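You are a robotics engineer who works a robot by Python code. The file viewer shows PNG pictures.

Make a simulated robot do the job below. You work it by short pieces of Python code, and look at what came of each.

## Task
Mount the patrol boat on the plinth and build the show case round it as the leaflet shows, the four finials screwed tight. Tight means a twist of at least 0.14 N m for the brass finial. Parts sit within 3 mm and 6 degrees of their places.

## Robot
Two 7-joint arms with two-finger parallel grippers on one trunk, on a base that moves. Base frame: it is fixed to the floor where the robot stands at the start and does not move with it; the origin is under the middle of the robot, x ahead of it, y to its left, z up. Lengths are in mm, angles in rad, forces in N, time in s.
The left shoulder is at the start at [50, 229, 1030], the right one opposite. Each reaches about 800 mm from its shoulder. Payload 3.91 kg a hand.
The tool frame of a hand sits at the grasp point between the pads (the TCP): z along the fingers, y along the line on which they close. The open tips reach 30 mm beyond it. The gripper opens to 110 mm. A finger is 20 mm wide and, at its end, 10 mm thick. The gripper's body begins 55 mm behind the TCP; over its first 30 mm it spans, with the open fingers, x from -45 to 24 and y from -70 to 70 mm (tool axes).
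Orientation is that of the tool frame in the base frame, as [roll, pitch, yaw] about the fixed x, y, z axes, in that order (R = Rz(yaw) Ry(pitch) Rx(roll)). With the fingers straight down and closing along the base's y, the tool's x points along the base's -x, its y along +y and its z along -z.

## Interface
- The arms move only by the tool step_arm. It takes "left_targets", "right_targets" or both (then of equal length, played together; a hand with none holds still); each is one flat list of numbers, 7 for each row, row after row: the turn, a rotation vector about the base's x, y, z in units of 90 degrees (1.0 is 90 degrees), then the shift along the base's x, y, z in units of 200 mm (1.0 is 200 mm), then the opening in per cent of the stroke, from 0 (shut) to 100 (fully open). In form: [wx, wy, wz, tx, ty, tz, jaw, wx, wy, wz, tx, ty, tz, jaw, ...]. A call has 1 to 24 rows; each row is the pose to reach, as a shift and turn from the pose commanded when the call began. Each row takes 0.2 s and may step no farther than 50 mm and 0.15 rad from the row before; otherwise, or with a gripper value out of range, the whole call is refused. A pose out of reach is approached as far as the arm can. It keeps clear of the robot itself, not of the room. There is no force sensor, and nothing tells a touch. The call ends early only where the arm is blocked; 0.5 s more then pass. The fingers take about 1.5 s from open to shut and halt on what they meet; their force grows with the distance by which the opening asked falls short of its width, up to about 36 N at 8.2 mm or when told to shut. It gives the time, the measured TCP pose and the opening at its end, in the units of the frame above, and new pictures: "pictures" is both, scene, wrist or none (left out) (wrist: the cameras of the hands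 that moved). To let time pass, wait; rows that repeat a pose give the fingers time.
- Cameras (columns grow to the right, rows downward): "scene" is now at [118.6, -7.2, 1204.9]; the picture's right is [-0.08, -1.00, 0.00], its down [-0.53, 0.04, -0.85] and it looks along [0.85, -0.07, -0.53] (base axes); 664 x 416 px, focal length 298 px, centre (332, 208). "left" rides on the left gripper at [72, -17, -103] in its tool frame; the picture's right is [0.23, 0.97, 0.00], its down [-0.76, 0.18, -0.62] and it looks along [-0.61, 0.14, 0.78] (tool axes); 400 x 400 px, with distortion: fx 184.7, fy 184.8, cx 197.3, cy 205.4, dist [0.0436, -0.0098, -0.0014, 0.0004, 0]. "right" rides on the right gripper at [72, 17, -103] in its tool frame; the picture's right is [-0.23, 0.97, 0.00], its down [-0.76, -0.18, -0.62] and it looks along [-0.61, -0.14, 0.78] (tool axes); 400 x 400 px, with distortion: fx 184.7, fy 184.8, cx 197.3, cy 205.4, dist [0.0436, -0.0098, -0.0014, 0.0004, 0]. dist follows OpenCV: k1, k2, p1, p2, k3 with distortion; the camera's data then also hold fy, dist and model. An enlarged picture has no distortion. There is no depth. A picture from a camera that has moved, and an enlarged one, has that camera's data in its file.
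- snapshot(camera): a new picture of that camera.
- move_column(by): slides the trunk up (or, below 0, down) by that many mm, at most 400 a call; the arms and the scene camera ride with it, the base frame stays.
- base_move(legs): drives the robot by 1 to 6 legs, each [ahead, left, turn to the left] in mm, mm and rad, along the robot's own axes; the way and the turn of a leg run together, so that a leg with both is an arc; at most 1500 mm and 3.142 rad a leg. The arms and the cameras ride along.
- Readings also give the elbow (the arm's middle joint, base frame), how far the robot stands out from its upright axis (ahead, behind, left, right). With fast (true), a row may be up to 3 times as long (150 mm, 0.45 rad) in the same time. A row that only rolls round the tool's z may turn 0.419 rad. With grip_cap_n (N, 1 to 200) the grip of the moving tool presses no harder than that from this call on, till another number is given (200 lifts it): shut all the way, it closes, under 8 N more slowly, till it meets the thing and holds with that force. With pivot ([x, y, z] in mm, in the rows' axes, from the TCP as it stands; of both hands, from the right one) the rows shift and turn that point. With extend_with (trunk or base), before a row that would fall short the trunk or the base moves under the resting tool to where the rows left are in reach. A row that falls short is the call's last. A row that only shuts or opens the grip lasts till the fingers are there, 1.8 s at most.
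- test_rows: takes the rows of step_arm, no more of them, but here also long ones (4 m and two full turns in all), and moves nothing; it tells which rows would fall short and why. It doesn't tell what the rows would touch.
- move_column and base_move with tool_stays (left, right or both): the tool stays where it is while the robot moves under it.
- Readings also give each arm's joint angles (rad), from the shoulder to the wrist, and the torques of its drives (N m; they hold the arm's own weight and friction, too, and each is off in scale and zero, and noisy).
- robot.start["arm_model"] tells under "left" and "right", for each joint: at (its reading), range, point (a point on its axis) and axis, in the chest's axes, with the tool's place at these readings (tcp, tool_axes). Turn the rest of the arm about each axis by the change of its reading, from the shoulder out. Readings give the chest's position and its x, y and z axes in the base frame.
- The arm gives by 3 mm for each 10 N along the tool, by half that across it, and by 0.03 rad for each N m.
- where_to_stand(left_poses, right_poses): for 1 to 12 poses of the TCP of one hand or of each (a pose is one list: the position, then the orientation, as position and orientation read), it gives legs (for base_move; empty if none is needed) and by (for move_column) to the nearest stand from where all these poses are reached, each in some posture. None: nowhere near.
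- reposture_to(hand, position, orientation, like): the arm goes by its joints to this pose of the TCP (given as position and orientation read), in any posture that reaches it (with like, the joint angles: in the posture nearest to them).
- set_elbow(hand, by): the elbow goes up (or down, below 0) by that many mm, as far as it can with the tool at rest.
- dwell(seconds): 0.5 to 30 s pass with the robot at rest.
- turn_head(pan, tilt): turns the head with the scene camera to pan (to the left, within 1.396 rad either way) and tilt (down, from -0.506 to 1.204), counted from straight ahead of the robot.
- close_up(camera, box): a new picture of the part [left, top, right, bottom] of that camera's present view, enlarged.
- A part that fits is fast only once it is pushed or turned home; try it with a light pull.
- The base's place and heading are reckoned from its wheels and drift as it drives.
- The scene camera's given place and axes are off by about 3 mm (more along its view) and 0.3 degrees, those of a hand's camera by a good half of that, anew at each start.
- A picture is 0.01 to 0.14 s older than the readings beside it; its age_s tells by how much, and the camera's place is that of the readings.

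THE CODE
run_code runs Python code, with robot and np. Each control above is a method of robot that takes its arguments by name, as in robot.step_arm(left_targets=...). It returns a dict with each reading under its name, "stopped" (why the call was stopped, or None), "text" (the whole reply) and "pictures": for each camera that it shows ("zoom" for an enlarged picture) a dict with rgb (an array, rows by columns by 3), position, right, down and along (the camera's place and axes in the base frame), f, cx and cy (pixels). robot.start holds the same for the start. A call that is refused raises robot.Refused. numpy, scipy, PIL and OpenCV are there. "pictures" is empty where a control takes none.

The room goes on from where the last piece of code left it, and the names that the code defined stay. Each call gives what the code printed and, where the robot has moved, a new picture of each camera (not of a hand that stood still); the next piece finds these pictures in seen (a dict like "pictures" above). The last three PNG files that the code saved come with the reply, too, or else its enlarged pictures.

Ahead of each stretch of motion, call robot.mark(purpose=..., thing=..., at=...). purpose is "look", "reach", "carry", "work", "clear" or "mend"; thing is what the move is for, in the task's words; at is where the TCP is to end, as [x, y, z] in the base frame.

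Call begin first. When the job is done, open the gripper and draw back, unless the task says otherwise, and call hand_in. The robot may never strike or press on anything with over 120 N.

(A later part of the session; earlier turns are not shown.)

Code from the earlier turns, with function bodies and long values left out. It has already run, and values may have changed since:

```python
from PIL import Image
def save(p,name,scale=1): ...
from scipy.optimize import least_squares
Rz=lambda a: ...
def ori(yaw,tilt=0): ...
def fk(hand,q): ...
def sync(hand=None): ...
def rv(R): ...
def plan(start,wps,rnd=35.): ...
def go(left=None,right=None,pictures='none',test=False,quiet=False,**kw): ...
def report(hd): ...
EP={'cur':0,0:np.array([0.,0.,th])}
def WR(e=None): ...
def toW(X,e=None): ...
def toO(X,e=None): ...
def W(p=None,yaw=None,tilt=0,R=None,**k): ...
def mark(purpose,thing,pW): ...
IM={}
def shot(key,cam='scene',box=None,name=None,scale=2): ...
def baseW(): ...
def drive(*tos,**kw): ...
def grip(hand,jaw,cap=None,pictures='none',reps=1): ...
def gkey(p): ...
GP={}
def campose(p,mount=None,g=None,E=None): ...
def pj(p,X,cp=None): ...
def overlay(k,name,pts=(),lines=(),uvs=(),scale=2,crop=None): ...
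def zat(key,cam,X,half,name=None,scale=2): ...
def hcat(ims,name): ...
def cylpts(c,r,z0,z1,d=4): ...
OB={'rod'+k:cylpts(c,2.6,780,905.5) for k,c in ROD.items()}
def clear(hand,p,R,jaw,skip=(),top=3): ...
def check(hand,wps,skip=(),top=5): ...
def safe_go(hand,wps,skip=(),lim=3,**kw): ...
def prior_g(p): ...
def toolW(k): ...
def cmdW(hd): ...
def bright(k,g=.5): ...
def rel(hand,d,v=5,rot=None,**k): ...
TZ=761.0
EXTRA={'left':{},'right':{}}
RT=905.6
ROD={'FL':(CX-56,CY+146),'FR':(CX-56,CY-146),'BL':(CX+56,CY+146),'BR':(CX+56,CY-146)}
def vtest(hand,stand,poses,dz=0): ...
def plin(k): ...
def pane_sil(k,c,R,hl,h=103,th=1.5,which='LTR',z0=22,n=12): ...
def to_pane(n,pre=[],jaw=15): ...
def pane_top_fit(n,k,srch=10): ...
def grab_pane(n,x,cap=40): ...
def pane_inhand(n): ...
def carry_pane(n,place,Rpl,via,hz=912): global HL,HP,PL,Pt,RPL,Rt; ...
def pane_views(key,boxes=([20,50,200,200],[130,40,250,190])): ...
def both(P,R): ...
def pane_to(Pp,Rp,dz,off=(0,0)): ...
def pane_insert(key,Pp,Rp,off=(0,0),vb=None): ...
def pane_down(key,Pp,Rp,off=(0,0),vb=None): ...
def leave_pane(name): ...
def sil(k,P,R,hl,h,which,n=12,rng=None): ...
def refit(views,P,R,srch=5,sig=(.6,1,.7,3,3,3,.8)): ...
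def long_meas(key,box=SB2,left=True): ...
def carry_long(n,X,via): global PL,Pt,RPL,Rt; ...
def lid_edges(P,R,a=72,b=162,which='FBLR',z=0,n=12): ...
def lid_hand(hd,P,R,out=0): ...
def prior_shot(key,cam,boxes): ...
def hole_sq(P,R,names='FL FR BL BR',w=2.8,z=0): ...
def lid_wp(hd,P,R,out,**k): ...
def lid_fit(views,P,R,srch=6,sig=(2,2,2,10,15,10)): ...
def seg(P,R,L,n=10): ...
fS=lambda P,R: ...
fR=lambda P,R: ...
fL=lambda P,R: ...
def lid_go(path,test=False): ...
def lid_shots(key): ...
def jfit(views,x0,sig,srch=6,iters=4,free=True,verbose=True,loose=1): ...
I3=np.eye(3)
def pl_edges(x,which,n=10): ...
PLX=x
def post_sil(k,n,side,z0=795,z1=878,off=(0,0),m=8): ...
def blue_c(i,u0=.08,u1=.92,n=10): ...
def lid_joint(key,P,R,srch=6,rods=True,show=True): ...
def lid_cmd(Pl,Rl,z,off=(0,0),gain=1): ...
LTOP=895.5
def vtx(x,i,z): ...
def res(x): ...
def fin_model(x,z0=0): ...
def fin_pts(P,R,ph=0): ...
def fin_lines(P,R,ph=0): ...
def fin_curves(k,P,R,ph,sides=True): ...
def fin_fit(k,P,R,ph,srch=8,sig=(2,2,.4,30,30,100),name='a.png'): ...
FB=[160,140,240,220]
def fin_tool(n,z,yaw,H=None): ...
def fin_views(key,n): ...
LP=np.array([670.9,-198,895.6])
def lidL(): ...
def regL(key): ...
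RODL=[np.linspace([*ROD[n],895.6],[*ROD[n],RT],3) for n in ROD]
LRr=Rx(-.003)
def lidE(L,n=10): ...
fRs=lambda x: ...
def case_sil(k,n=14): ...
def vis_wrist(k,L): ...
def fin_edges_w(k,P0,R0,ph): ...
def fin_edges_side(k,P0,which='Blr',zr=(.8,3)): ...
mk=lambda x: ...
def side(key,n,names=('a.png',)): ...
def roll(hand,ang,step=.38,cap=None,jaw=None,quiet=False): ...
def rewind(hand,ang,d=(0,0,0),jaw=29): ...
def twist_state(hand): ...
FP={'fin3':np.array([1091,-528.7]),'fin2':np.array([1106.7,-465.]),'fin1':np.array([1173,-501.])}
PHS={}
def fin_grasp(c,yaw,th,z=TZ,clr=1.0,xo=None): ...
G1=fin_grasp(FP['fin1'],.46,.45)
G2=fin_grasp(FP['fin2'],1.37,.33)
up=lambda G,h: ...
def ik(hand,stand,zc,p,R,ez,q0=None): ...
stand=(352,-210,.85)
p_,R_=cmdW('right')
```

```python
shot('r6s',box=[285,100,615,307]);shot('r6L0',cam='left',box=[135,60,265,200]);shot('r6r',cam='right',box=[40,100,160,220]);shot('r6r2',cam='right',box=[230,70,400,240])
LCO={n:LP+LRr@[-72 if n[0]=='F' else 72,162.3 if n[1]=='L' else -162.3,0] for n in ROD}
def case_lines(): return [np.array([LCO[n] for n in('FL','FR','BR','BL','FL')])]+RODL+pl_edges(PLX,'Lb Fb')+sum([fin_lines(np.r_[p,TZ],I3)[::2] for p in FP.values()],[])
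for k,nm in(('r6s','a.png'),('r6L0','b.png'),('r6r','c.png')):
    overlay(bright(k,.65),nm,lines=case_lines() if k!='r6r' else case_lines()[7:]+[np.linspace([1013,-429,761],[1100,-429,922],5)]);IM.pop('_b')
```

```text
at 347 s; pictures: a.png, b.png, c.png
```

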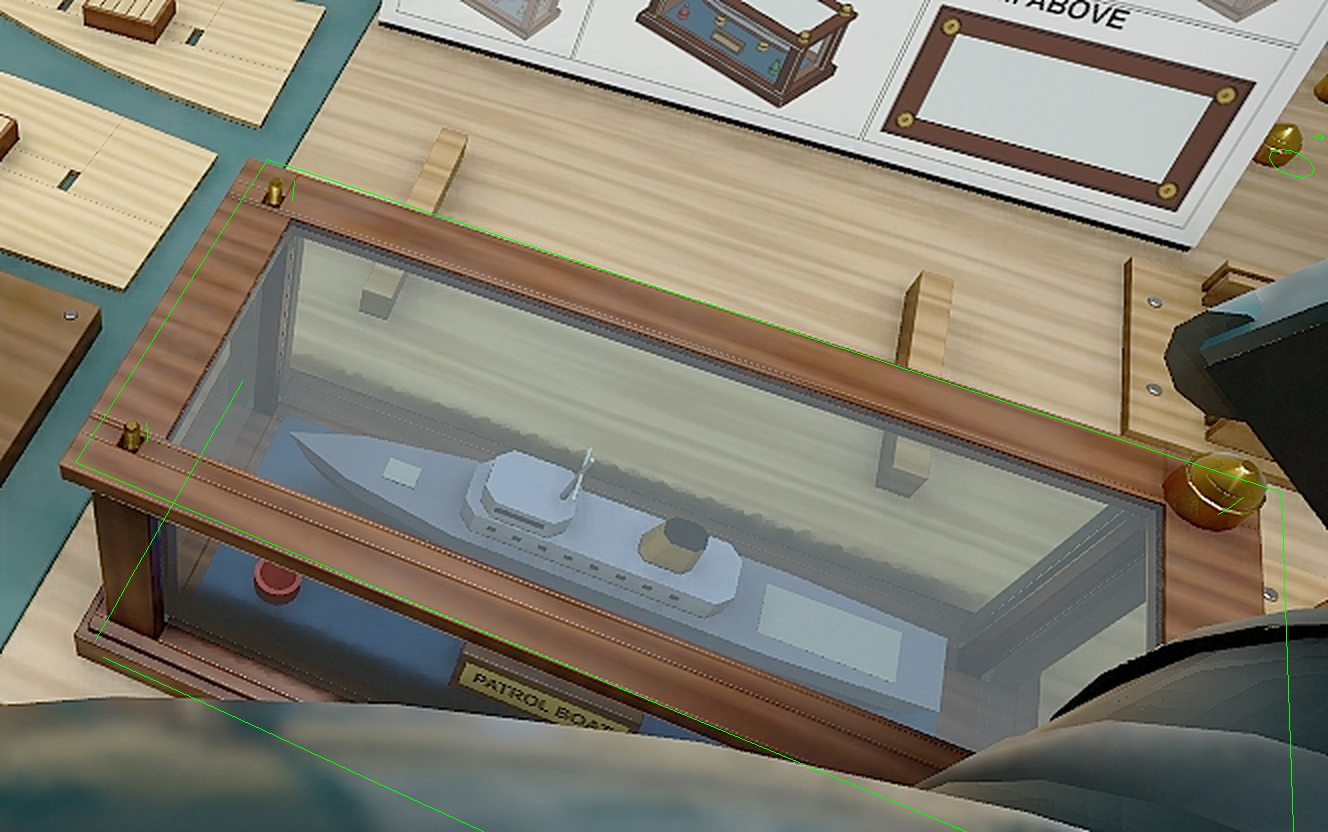

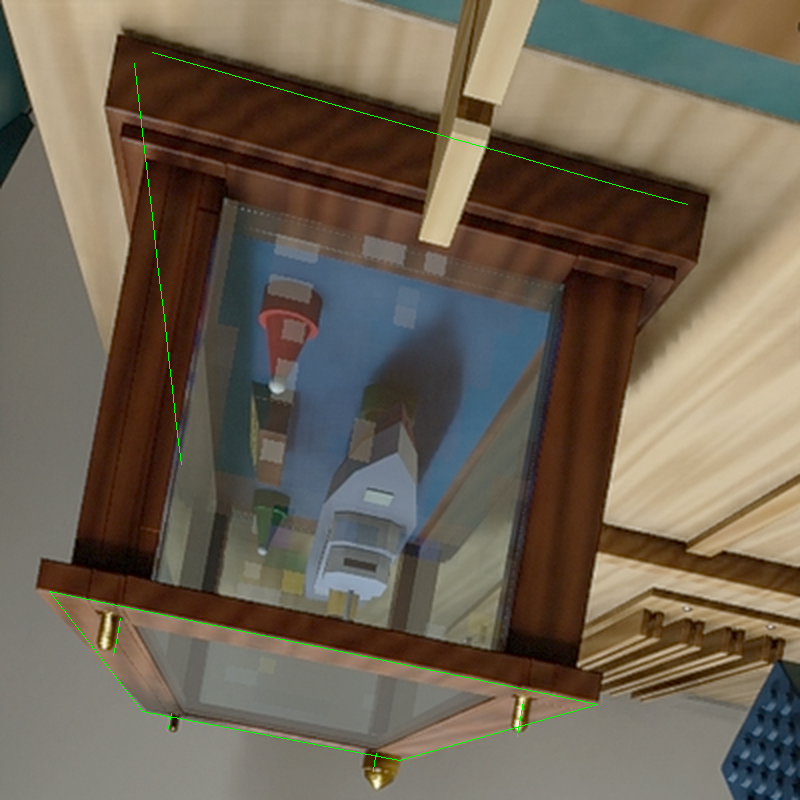

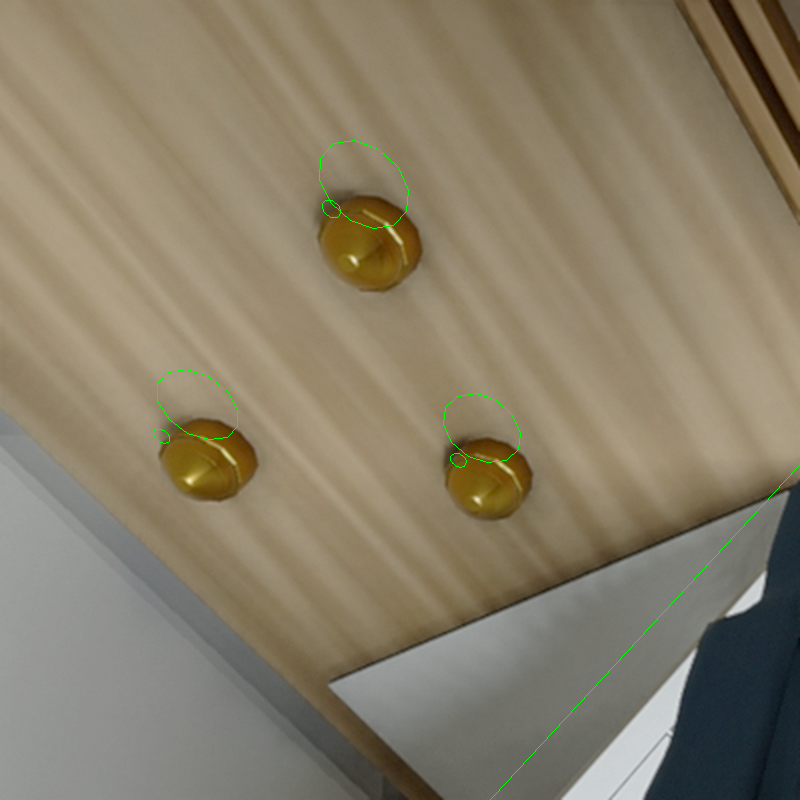

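```python
import inspect
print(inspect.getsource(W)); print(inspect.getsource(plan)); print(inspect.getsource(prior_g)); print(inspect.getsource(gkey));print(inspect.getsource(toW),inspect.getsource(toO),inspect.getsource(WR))
print(LCO)
zt=895.6
lidc=lambda sx,sy:LP+np.array([sx*72,sy*162.3,0])
obs=[('r6s',(60,465),lidc(-1,1)),('r6s',(249,159),lidc(1,1)),('r6s',(132,426),np.r_[ROD['FL'],RT]),('r6s',(276,181),np.r_[ROD['BL'],RT]),('r6s',(1243,461),np.r_[ROD['BR'],914.3]),
('r6L0',(37,587),lidc(-1,1)),('r6L0',(598,700),lidc(1,1)),('r6L0',(105,650),np.r_[ROD['FL'],RT]),('r6L0',(519,730),np.r_[ROD['BL'],RT]),('r6L0',(173,730),np.r_[ROD['FR'],RT]),('r6L0',(379,788),np.r_[ROD['BR'],914.3]),
('r6r',(348,264),np.r_[FP['fin3'],TZ+18.5]),('r6r',(188,483),np.r_[FP['fin1'],TZ+18.5]),('r6r',(478,503),np.r_[FP['fin2'],TZ+18.5]),('r6s',(1291,126),np.r_[FP['fin2'],TZ+18.5])]
def resE(E): return np.concatenate([pj(IM[k],X,campose(IM[k],E=E))[0]-np.array(uv)/2 for k,uv,X in obs])
print(resE(EP[6]).reshape(-1,2).round(1))
so=least_squares(resE,EP[6],x_scale=[1,1,.001],loss='soft_l1',f_scale=2);print(so.x.tolist(),(so.x-EP[6])*[1,1,1000]);print(resE(so.x).reshape(-1,2).round(1))
```

```text
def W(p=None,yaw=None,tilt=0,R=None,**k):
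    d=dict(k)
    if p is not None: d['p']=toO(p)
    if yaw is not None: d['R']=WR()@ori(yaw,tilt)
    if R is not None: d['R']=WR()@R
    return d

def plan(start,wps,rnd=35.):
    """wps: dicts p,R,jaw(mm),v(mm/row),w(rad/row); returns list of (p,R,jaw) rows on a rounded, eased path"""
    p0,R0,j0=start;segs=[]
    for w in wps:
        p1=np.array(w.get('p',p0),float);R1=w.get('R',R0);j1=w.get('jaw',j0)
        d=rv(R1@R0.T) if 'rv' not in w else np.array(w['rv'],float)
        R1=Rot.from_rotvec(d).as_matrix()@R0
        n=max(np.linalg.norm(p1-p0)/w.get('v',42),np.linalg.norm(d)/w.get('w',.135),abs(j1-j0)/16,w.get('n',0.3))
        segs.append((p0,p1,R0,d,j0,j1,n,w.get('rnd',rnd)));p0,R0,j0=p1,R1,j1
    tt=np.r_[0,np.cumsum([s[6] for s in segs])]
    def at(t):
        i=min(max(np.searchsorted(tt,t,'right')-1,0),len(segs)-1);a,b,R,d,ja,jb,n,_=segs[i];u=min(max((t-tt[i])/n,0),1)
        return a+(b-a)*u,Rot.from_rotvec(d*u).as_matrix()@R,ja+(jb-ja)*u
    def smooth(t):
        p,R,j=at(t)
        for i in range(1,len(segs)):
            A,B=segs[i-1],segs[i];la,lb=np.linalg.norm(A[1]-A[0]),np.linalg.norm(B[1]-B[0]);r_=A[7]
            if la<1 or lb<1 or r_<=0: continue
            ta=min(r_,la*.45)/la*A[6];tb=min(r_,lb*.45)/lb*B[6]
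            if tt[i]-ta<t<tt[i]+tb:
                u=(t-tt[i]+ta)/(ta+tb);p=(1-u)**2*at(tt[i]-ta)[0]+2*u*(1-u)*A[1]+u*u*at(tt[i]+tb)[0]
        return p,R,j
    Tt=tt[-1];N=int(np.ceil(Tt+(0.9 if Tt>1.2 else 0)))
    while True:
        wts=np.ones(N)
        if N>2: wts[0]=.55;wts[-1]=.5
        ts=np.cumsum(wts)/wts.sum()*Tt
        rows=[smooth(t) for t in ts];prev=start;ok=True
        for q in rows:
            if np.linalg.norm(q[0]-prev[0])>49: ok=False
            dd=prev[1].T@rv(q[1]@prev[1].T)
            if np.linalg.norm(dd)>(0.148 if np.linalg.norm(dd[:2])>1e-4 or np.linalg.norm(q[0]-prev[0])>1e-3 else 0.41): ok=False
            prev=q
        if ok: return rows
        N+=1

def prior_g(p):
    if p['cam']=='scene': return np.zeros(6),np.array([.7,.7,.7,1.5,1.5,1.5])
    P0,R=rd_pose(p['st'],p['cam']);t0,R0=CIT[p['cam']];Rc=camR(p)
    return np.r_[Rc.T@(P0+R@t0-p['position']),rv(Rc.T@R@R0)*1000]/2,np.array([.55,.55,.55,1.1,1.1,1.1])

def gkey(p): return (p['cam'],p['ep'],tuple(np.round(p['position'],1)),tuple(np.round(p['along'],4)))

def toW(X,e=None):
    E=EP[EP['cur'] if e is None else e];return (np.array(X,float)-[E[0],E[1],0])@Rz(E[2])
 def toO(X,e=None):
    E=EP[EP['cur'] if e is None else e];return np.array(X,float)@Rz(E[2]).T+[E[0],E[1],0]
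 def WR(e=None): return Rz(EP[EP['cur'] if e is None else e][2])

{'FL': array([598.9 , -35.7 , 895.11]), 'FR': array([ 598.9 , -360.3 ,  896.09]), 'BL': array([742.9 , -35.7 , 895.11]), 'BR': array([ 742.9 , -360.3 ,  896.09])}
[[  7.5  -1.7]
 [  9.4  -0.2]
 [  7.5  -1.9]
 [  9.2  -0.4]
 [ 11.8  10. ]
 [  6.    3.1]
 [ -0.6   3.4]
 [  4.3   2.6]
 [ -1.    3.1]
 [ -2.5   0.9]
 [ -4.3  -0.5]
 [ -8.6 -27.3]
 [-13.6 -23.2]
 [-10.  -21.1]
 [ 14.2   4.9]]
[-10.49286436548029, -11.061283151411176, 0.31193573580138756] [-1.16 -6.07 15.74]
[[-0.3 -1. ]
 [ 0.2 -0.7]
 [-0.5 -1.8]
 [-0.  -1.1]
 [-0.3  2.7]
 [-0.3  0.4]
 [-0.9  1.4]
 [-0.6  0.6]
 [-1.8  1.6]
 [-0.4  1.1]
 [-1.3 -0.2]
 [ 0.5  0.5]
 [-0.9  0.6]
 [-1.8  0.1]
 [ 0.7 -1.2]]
at 347 s; pictures: none, as the robot has not moved
```

```python
EP[6]=so.x.copy();sync()
for k in list(GP):
    if k[1]==6: GP.pop(k)
print(baseW());report('right');report('left')
prior_shot('s6','right',())
for n in FP: zat('s6'+n,'right',np.r_[FP[n],TZ+8],25)
ims=[]
for n in FP:
    k='s6'+n;P,R=fin_fit(k,np.r_[FP[n],TZ],I3,PHS[n],srch=12,sig=(3,3,.05,1,1,100),name='t.png');ims.append(Image.open('t.png').copy().resize((520,520)));print(n,P,rv(R))
hcat(ims,'a.png')
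shot('s6s');overlay('s6s','b.png',lines=case_lines() if callable(case_lines) else case_lines)
save(IM['s6full'],'c.png',2)
```

```text
[ 350.55 -210.37    0.85]
right W [ 928.48 -490.77  973.7 ] err [0. 0. 0.] rot err [0. 0. 0.] width 31.6 
  q [1.189, 2.185, -1.115, 1.744, -1.33, 1.667, 2.225] elbowW [ 657. -606. 1129.] chest z 1061.4 t 347.5
left W [670.44 110.75 931.1 ] err [0. 0. 0.] rot err [0. 0. 0.] width 107.7 
  q [1.442, 0.239, -1.377, 1.124, 2.292, -1.618, -1.492] elbowW [ 374.  246. 1023.] chest z 1061.4 t 347.5
tool by vision [ 929.9  -490.67  974.24] minus cmd [1.42 0.11 0.54] rot [ 0.62 -0.38 -1.01]
fit [ -1.45  -0.77   0.    -0.04   0.22 -18.85] med 0.68
fin3 [1089.55 -529.47  761.  ] [-0.    0.   -0.02]
fit [ -1.09  -0.43   0.    -0.06   0.19 -11.25] med 0.63
fin2 [1105.61 -465.43  761.  ] [-0.    0.   -0.01]
fit [-1.13 -0.43  0.   -0.03  0.17 15.05] med 0.47
fin1 [1171.87 -501.43  761.  ] [-0.    0.    0.02]
at 347 s; pictures: a.png, b.png, c.png
```

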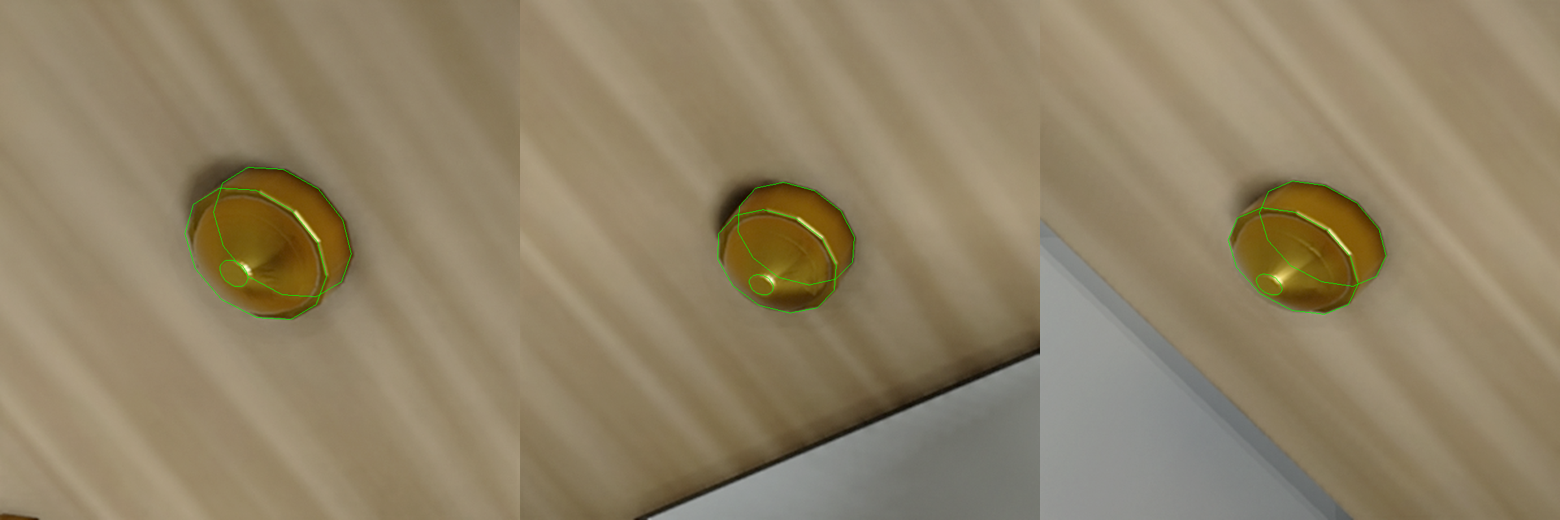

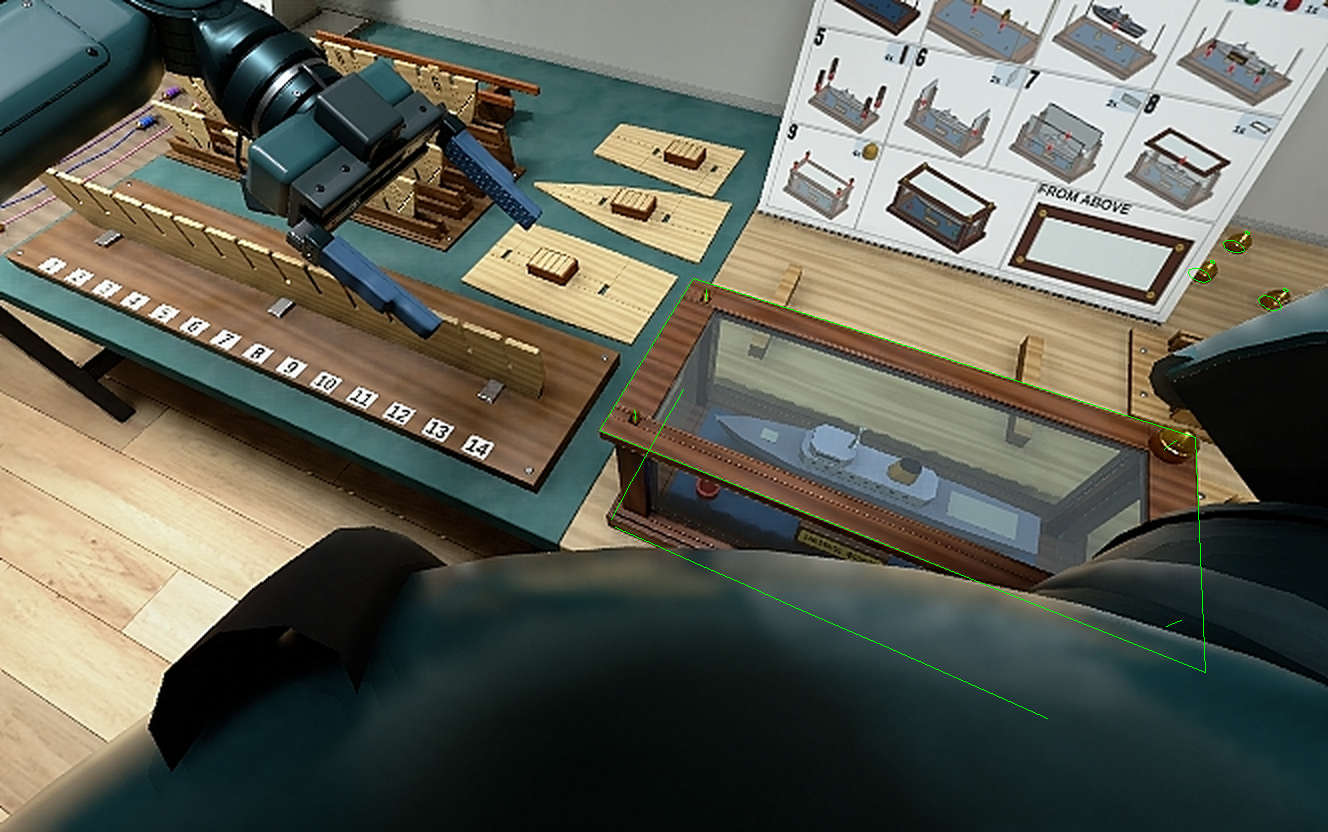

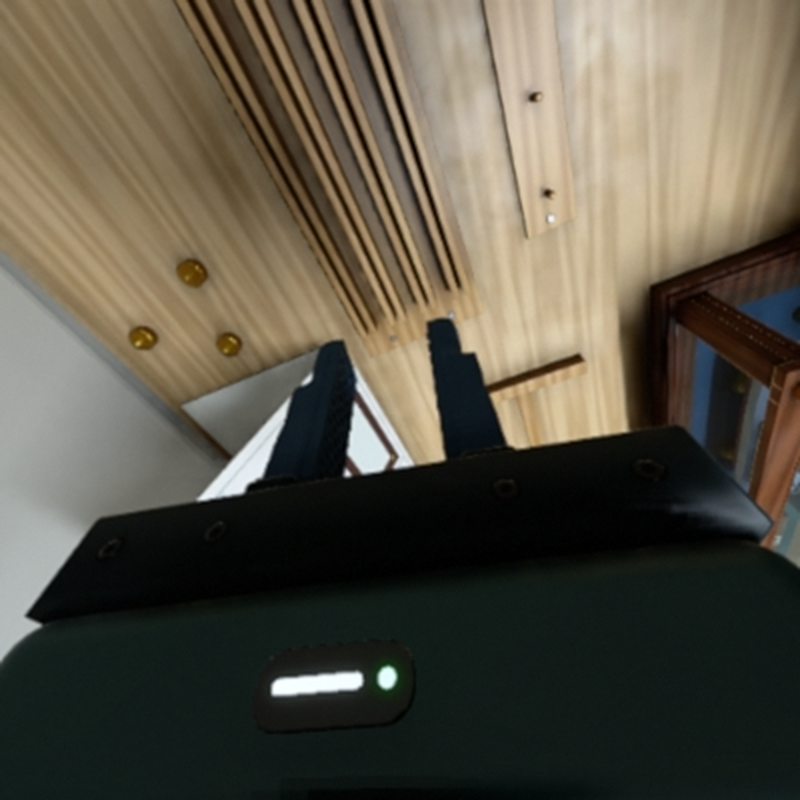

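```python
FP={'fin3':np.array([1089.6,-529.5]),'fin2':np.array([1105.6,-465.4]),'fin1':np.array([1171.9,-501.4])}
PHS={'fin3':.31,'fin2':.055,'fin1':.205}
print(list(OB))
for nm,yaw,th in (('fin1',.467,.45),('fin2',1.364,.33)):
    G=fin_grasp(FP[nm],yaw,th);print(nm,G[0])
    wps=[W(G[0]+[-25,-8,70],R=G[1],jaw=31),W(G[0]+[0,0,28],R=G[1],v=25),W(G[0],R=G[1],v=10)]
    check('right',wps,skip=(nm,));go(right=wps,test=True)
```

```text
['rodFL', 'rodFR', 'rodBL', 'rodBR', 'plinth', 'rack', 'slots', 'leaflet', 'fin1', 'fin2', 'fin3', 'pedA', 'pedB', 'boat', 'redL', 'plateL', 'greenL', 'PFR', 'PBL', 'PFL', 'PBR', 'paneL', 'paneR', 'paneB', 'keel', 'decks', 'paneF', 'lid', 'stand', 'finBR']
fin1 [1163.11 -507.07  792.25]
clear: [(1.7, 'table', 'tip-', 13), (16.2, 'wallB', 'tip-', 13), (26.1, 'fin2', 'fing+', 13), (31.9, 'leaflet', 'body', 8), (52.1, 'fin3', 'fing+', 13)] of 14
14 rows: every row is in reach
fin2 [1105.23 -472.51  792.6 ]
clear: [(1.8, 'table', 'tip-', 10), (17.9, 'leaflet', 'block', 9), (29.3, 'fin1', 'fing-', 10), (40.4, 'fin3', 'fing+', 10), (45.9, 'wallB', 'body', 10)] of 11
11 rows: every row is in reach
at 347 s; pictures: scene
```

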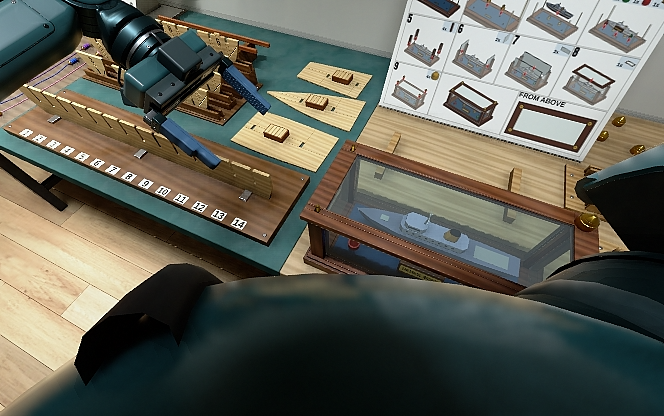

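```python
G=fin_grasp(FP['fin1'],.467,.45)
mark('reach','finial',G[0])
wps=[W(G[0]+[-25,-8,70],R=G[1],jaw=31),W(G[0]+[0,0,24],R=G[1],v=22)]
safe_go('right',wps,skip=('fin1',))
e=prior_shot('f1h','right',([120,100,280,260],))
k='f1hq0';P,R=fin_fit(k,np.r_[FP['fin1'],TZ],I3,PHS['fin1'],srch=10,sig=(3,3,.05,1,1,100),name='a.png');print(P,rv(R))
```

```text
clear: [(16.2, 'wallB', 'tip-', 10), (25.7, 'table', 'tip-', 10), (31.8, 'leaflet', 'body', 8), (35.8, 'fin2', 'fing+', 10), (61.7, 'fin3', 'tip+', 8)] of 11
11 rows: every row is in reach
right W [1167.06 -504.56  816.3 ] err [3.96 2.5  0.05] rot err [ 0.88 -2.92  0.4 ] width 31.6 
  q [1.206, 1.569, -1.581, 0.717, -1.016, 0.942, 2.517] elbowW [ 800. -512. 1052.] chest z 1063.0 t 350.0
tool by vision [1168.05 -505.21  816.97] minus cmd [4.95 1.85 0.72] rot [ 0.74 -1.97  1.62]
fit [ 0.93  0.75  0.   -0.01  0.08  2.9 ] med 0.25
[1172.83 -500.65  761.  ] [-0.  0.  0.]
at 350 s; pictures: scene, right, a.png
```

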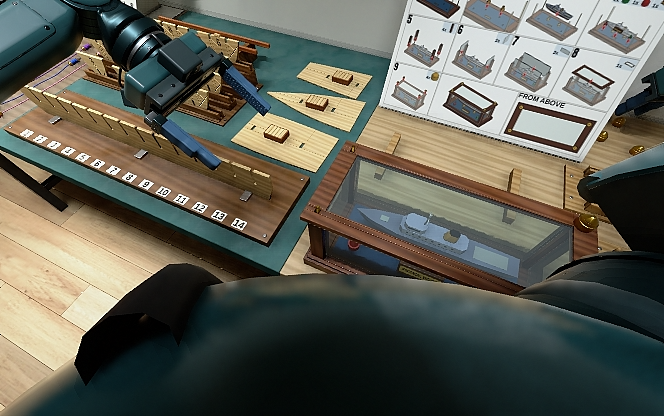

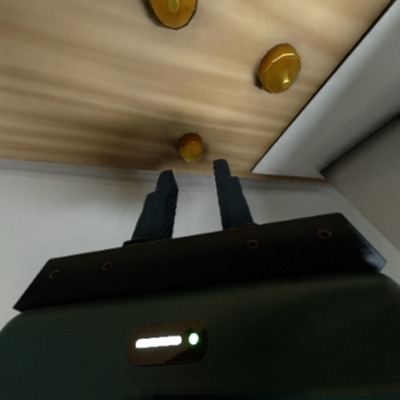

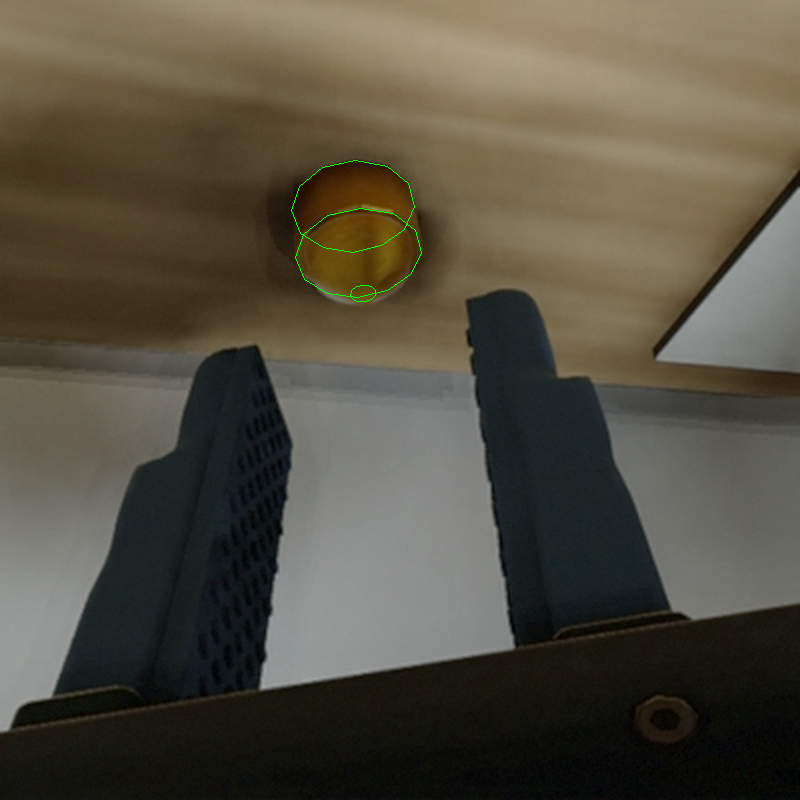

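```python
FP['fin1']=P[:2].copy();G=fin_grasp(FP['fin1'],.467,.45)
go(right=[W(G[0]+[-1,-.3,8],R=G[1],v=10)])
e=prior_shot('f1h2','right',(FB,))
k='f1h2q0';P,R=fin_fit(k,np.r_[FP['fin1'],TZ],I3,PHS['fin1'],srch=10,sig=(3,3,.05,1,1,100),name='a.png');print(P,rv(R))
Pt,Rt=toolW(k);print('need',fin_grasp(P,.467,.45)[0]-Pt)
```

```text
right W [1164.33 -506.52  800.5 ] err [1.3  0.1  0.25] rot err [ 0.88 -2.92  0.4 ] width 31.6 
  q [1.157, 1.555, -1.616, 0.709, -0.934, 0.895, 2.484] elbowW [ 802. -509. 1053.] chest z 1063.0 t 350.9
tool by vision [1165.03 -506.97  800.79] minus cmd [ 2.   -0.35  0.54] rot [ 0.59 -0.79  1.99]
fit [ 1.09 -0.47 -0.    0.   -0.04 -0.68] med 0.25
[1173.92 -501.12  761.  ] [ 0. -0. -0.]
need [ 0.09  0.19 -8.54]
at 351 s; pictures: scene, right, a.png
```

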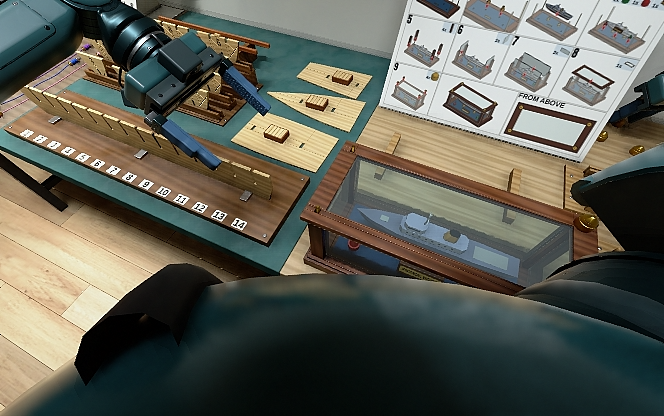

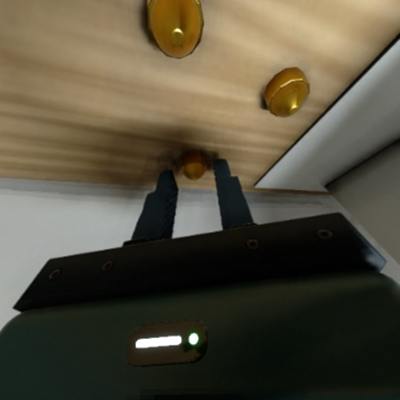

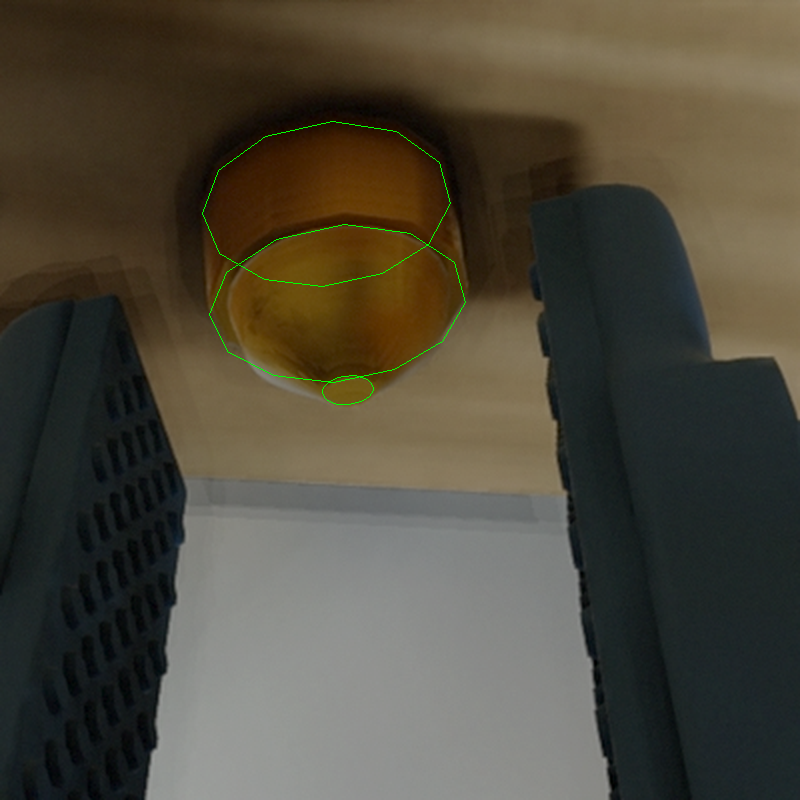

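```python
rel('right',[0.2,0.1,-8.5],v=5)
grip('right',0,cap=9)
e=prior_shot('f1g','right',(FB,))
k='f1gq0';P1,R1=fin_fit(k,P,I3,PHS['fin1'],srch=10,sig=(3,3,.05,1,1,100),name='a.png');print(P1,rv(R1))
Pt,Rt=toolW(k);HF=((P1-Pt)@Rt,Rt.T@R1);print(HF)
```

```text
right W [1165.12 -506.04  791.9 ] err [1.88 0.48 0.15] rot err [ 0.88 -2.92  0.4 ] width 31.6 
  q [1.136, 1.538, -1.628, 0.688, -0.894, 0.881, 2.461] elbowW [ 804. -505. 1046.] chest z 1063.0 t 352.0
right W [1165.09 -506.13  791.8 ] err [1.85 0.39 0.05] rot err [ 0.88 -2.92  0.4 ] width 19.8 
  q [1.136, 1.538, -1.628, 0.688, -0.894, 0.881, 2.461] elbowW [ 804. -505. 1046.] chest z 1063.0 t 353.3
tool by vision [1166.08 -507.09  792.59] minus cmd [ 2.85 -0.58  0.84] rot [ 1.29 -2.01  0.77]
fit [-0.69 -0.24  0.    0.    0.06  5.62] med 0.21
[1173.23 -501.35  761.  ] [0.   0.   0.01]
(array([ 5.74,  1.89, 32.34]), array([[-0.81, -0.4 , -0.44],
       [-0.45,  0.9 ,  0.  ],
       [ 0.39,  0.2 , -0.9 ]]))
at 353 s; pictures: scene, right, a.png
```

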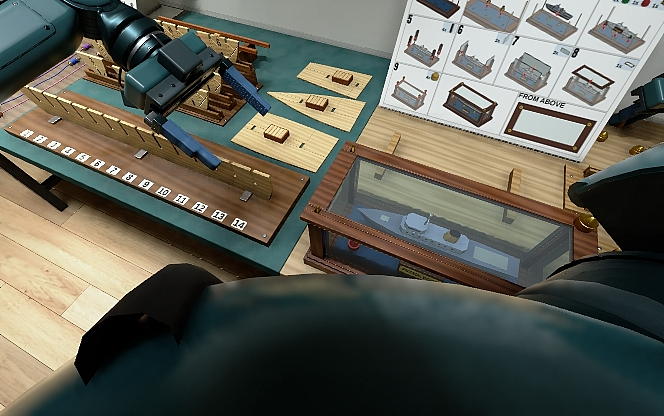

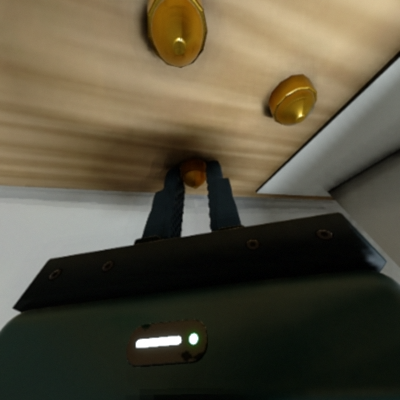

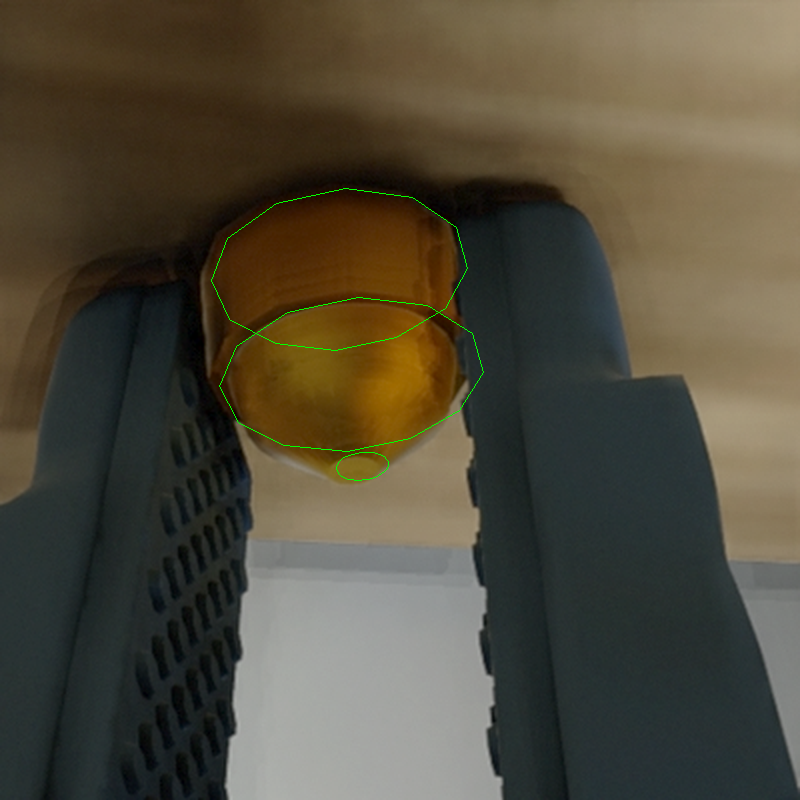

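```python
OB.pop('fin1',None)
HF=(np.array([5.74,1.2,32.34]),HF[1]);HF0=HF
def fin_tool2(n,z,yaw,th,H=None):
    R=ori(yaw,th);return np.r_[ROD[n],z]-R@(HF[0] if H is None else H),R
p0=cmdW('right')[0]
for yaw in (1.1,1.4,1.7):
    T=fin_tool2('BL',RT+14,yaw,.45)
    wps=[W(p0+[-4,-2,45],v=20),W([1000,-490,930],yaw=.8,tilt=.45),W([850,-230,975],yaw=yaw-.15,tilt=.45),W(T[0]+[8,-8,18],R=T[1]),W(T[0],R=T[1],v=14)]
    check('right',wps);go(right=wps,test=True)
    print(yaw,ik('right',baseW(),1063,T[0],T[1],None) if 0 else '')
```

```text
clear: [(4.8, 'table', 'tip-', 0), (14.4, 'rodBL', 'tip+', 21), (23.3, 'wallB', 'tip-', 0), (25.2, 'lid', 'tip-', 21), (26.4, 'leaflet', 'body', 3)] of 22
22 rows: right hand would fall short: row 15, 16, 17, 18, 19, 20, 21, 22 (row 15: joint 2, 7 at its end (1 is at the shoulder); short by 23.0 mm and 0.0 rad; another posture of the arm reaches the last pose; with extend_with the robot looks for a place from which the rows are in reach)
1.1 
clear: [(4.8, 'table', 'tip-', 0), (14.4, 'rodBL', 'tip-', 21), (23.3, 'wallB', 'tip-', 0), (25.2, 'lid', 'tip+', 21), (26.3, 'leaflet', 'body', 3)] of 22
22 rows: right hand would fall short: row 19, 20, 21, 22 (row 19: joint 2, 7 at its end (1 is at the shoulder); short by 41.0 mm and 0.017 rad; another posture of the arm reaches the last pose; with extend_with the robot looks for a place from which the rows are in reach)
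1.4 
clear: [(4.8, 'table', 'tip-', 0), (14.4, 'rodBL', 'tip+', 21), (23.3, 'wallB', 'tip-', 0), (25.2, 'lid', 'tip-', 21), (26.3, 'leaflet', 'body', 3)] of 22
22 rows: every row is in reach
1.7 
at 353 s; pictures: scene
```

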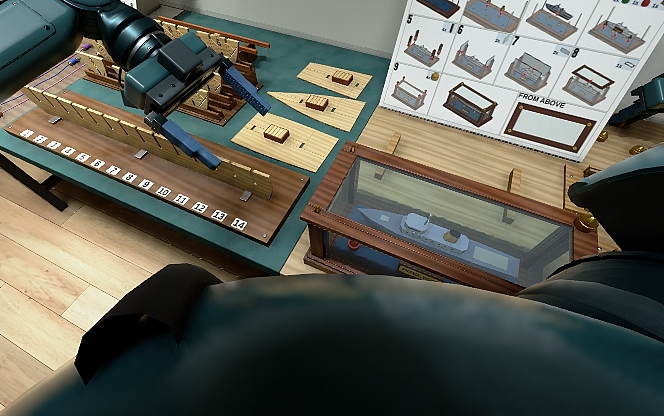

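```python
T=fin_tool2('BL',RT+14,1.8,.45)
mark('carry','finial',fin_tool2('BL',899,1.8,.45)[0])
go(right=[W(p0+[-12,-5,42],v=16)])
prior_shot('f1l','right',(FB,))
def gam(k,g=.6,s=700): return Image.fromarray((255*(IM[k]['rgb']/255.)**g).astype(np.uint8)).resize((s,s),Image.BICUBIC)
hcat([gam('f1gq0'),gam('f1lq0')],'a.png')
```

```text
right W [1152.29 -510.3   833.7 ] err [ 1.05  1.21 -0.05] rot err [ 0.87 -2.92 -1.6 ] width 19.8 
  q [1.197, 1.658, -1.525, 0.848, -1.087, 0.953, 2.583] elbowW [ 784. -532. 1065.] chest z 1063.0 t 354.5
tool by vision [1152.57 -511.06  833.57] minus cmd [ 1.34  0.46 -0.19] rot [ 1.05 -1.36 -0.13]
at 354 s; pictures: scene, right, a.png
```

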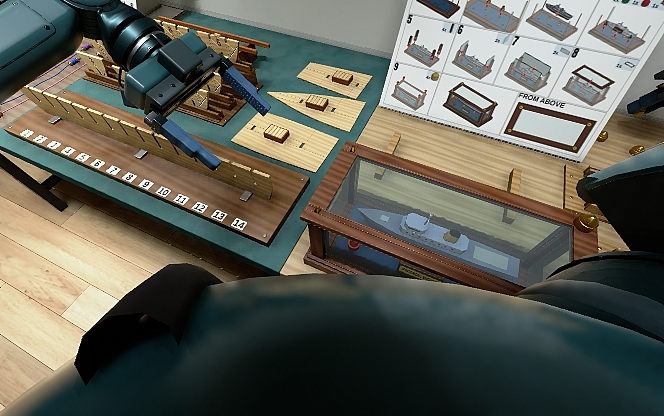

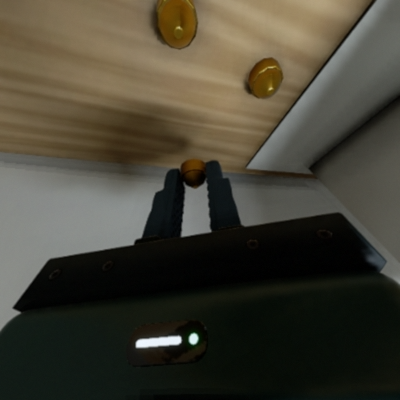

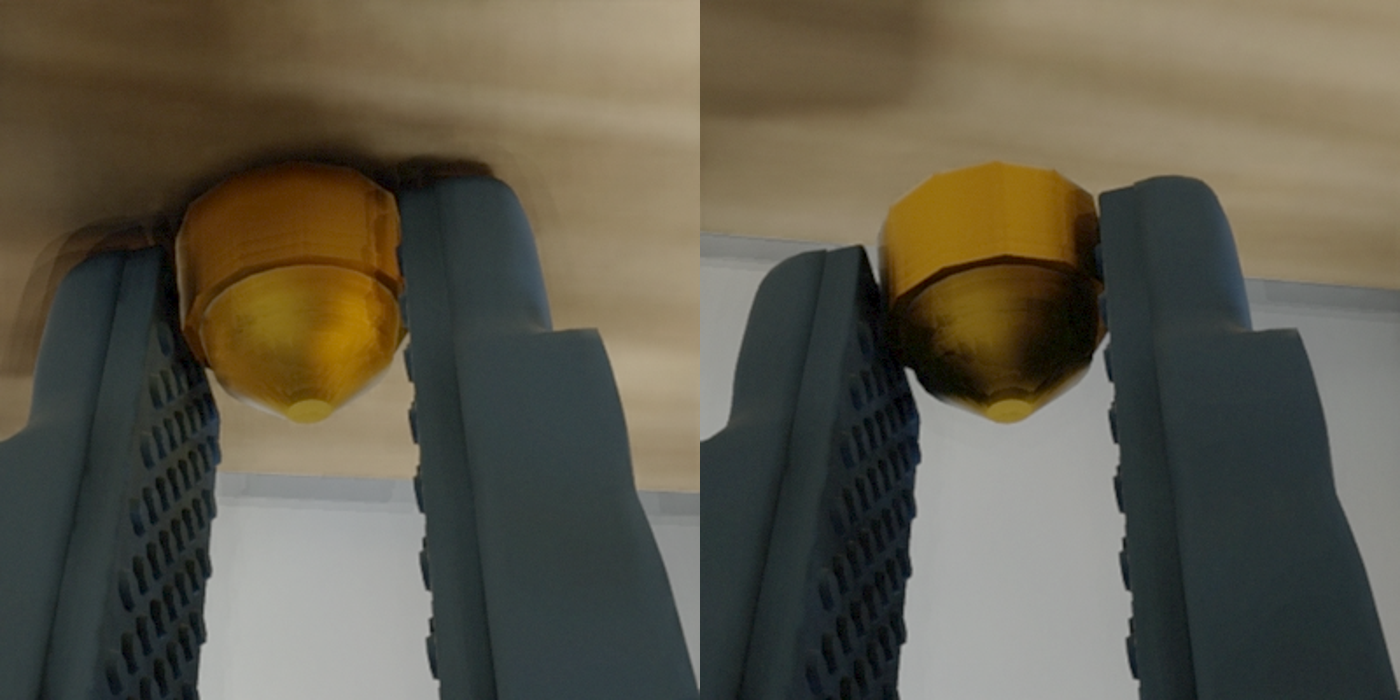

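```python
T=fin_tool2('BL',RT+8,1.8,.45)
wps=[W([1010,-485,925],yaw=.9,tilt=.45),W([850,-235,972],yaw=1.6,tilt=.45),W(T[0]+[8,-10,20],R=T[1],v=36),W(T[0],R=T[1],v=12)]
safe_go('right',wps)
fin_views('b1','BL')
hcat([gam('b1q0'),gam('b1L')],'a.png');save(IM['b1S'],'b.png',2);save(IM['b1L0'],'c.png',2)
```

```text
clear: [(8.5, 'rodBL', 'tip+', 19), (19.2, 'lid', 'tip-', 19), (27.4, 'PBL', 'tip+', 19), (28.3, 'paneB', 'tip+', 19), (28.7, 'paneL', 'tip+', 19)] of 20
20 rows: every row is in reach
right W [730.88 -61.52 944.8 ] err [ 0.69 -1.12 -0.42] rot err [ 1.1  -0.29 -0.6 ] width 19.8 
  q [-0.302, 2.375, 0.3, 2.358, -0.981, 0.538, 3.021] elbowW [ 773. -399. 1272.] chest z 1061.1 t 360.0
tool by vision [731.7  -60.46 944.69] minus cmd [ 1.51 -0.07 -0.53] rot [ 2.25 -0.76 -2.27]
at 360 s; pictures: scene, right, a.png, b.png, c.png
```

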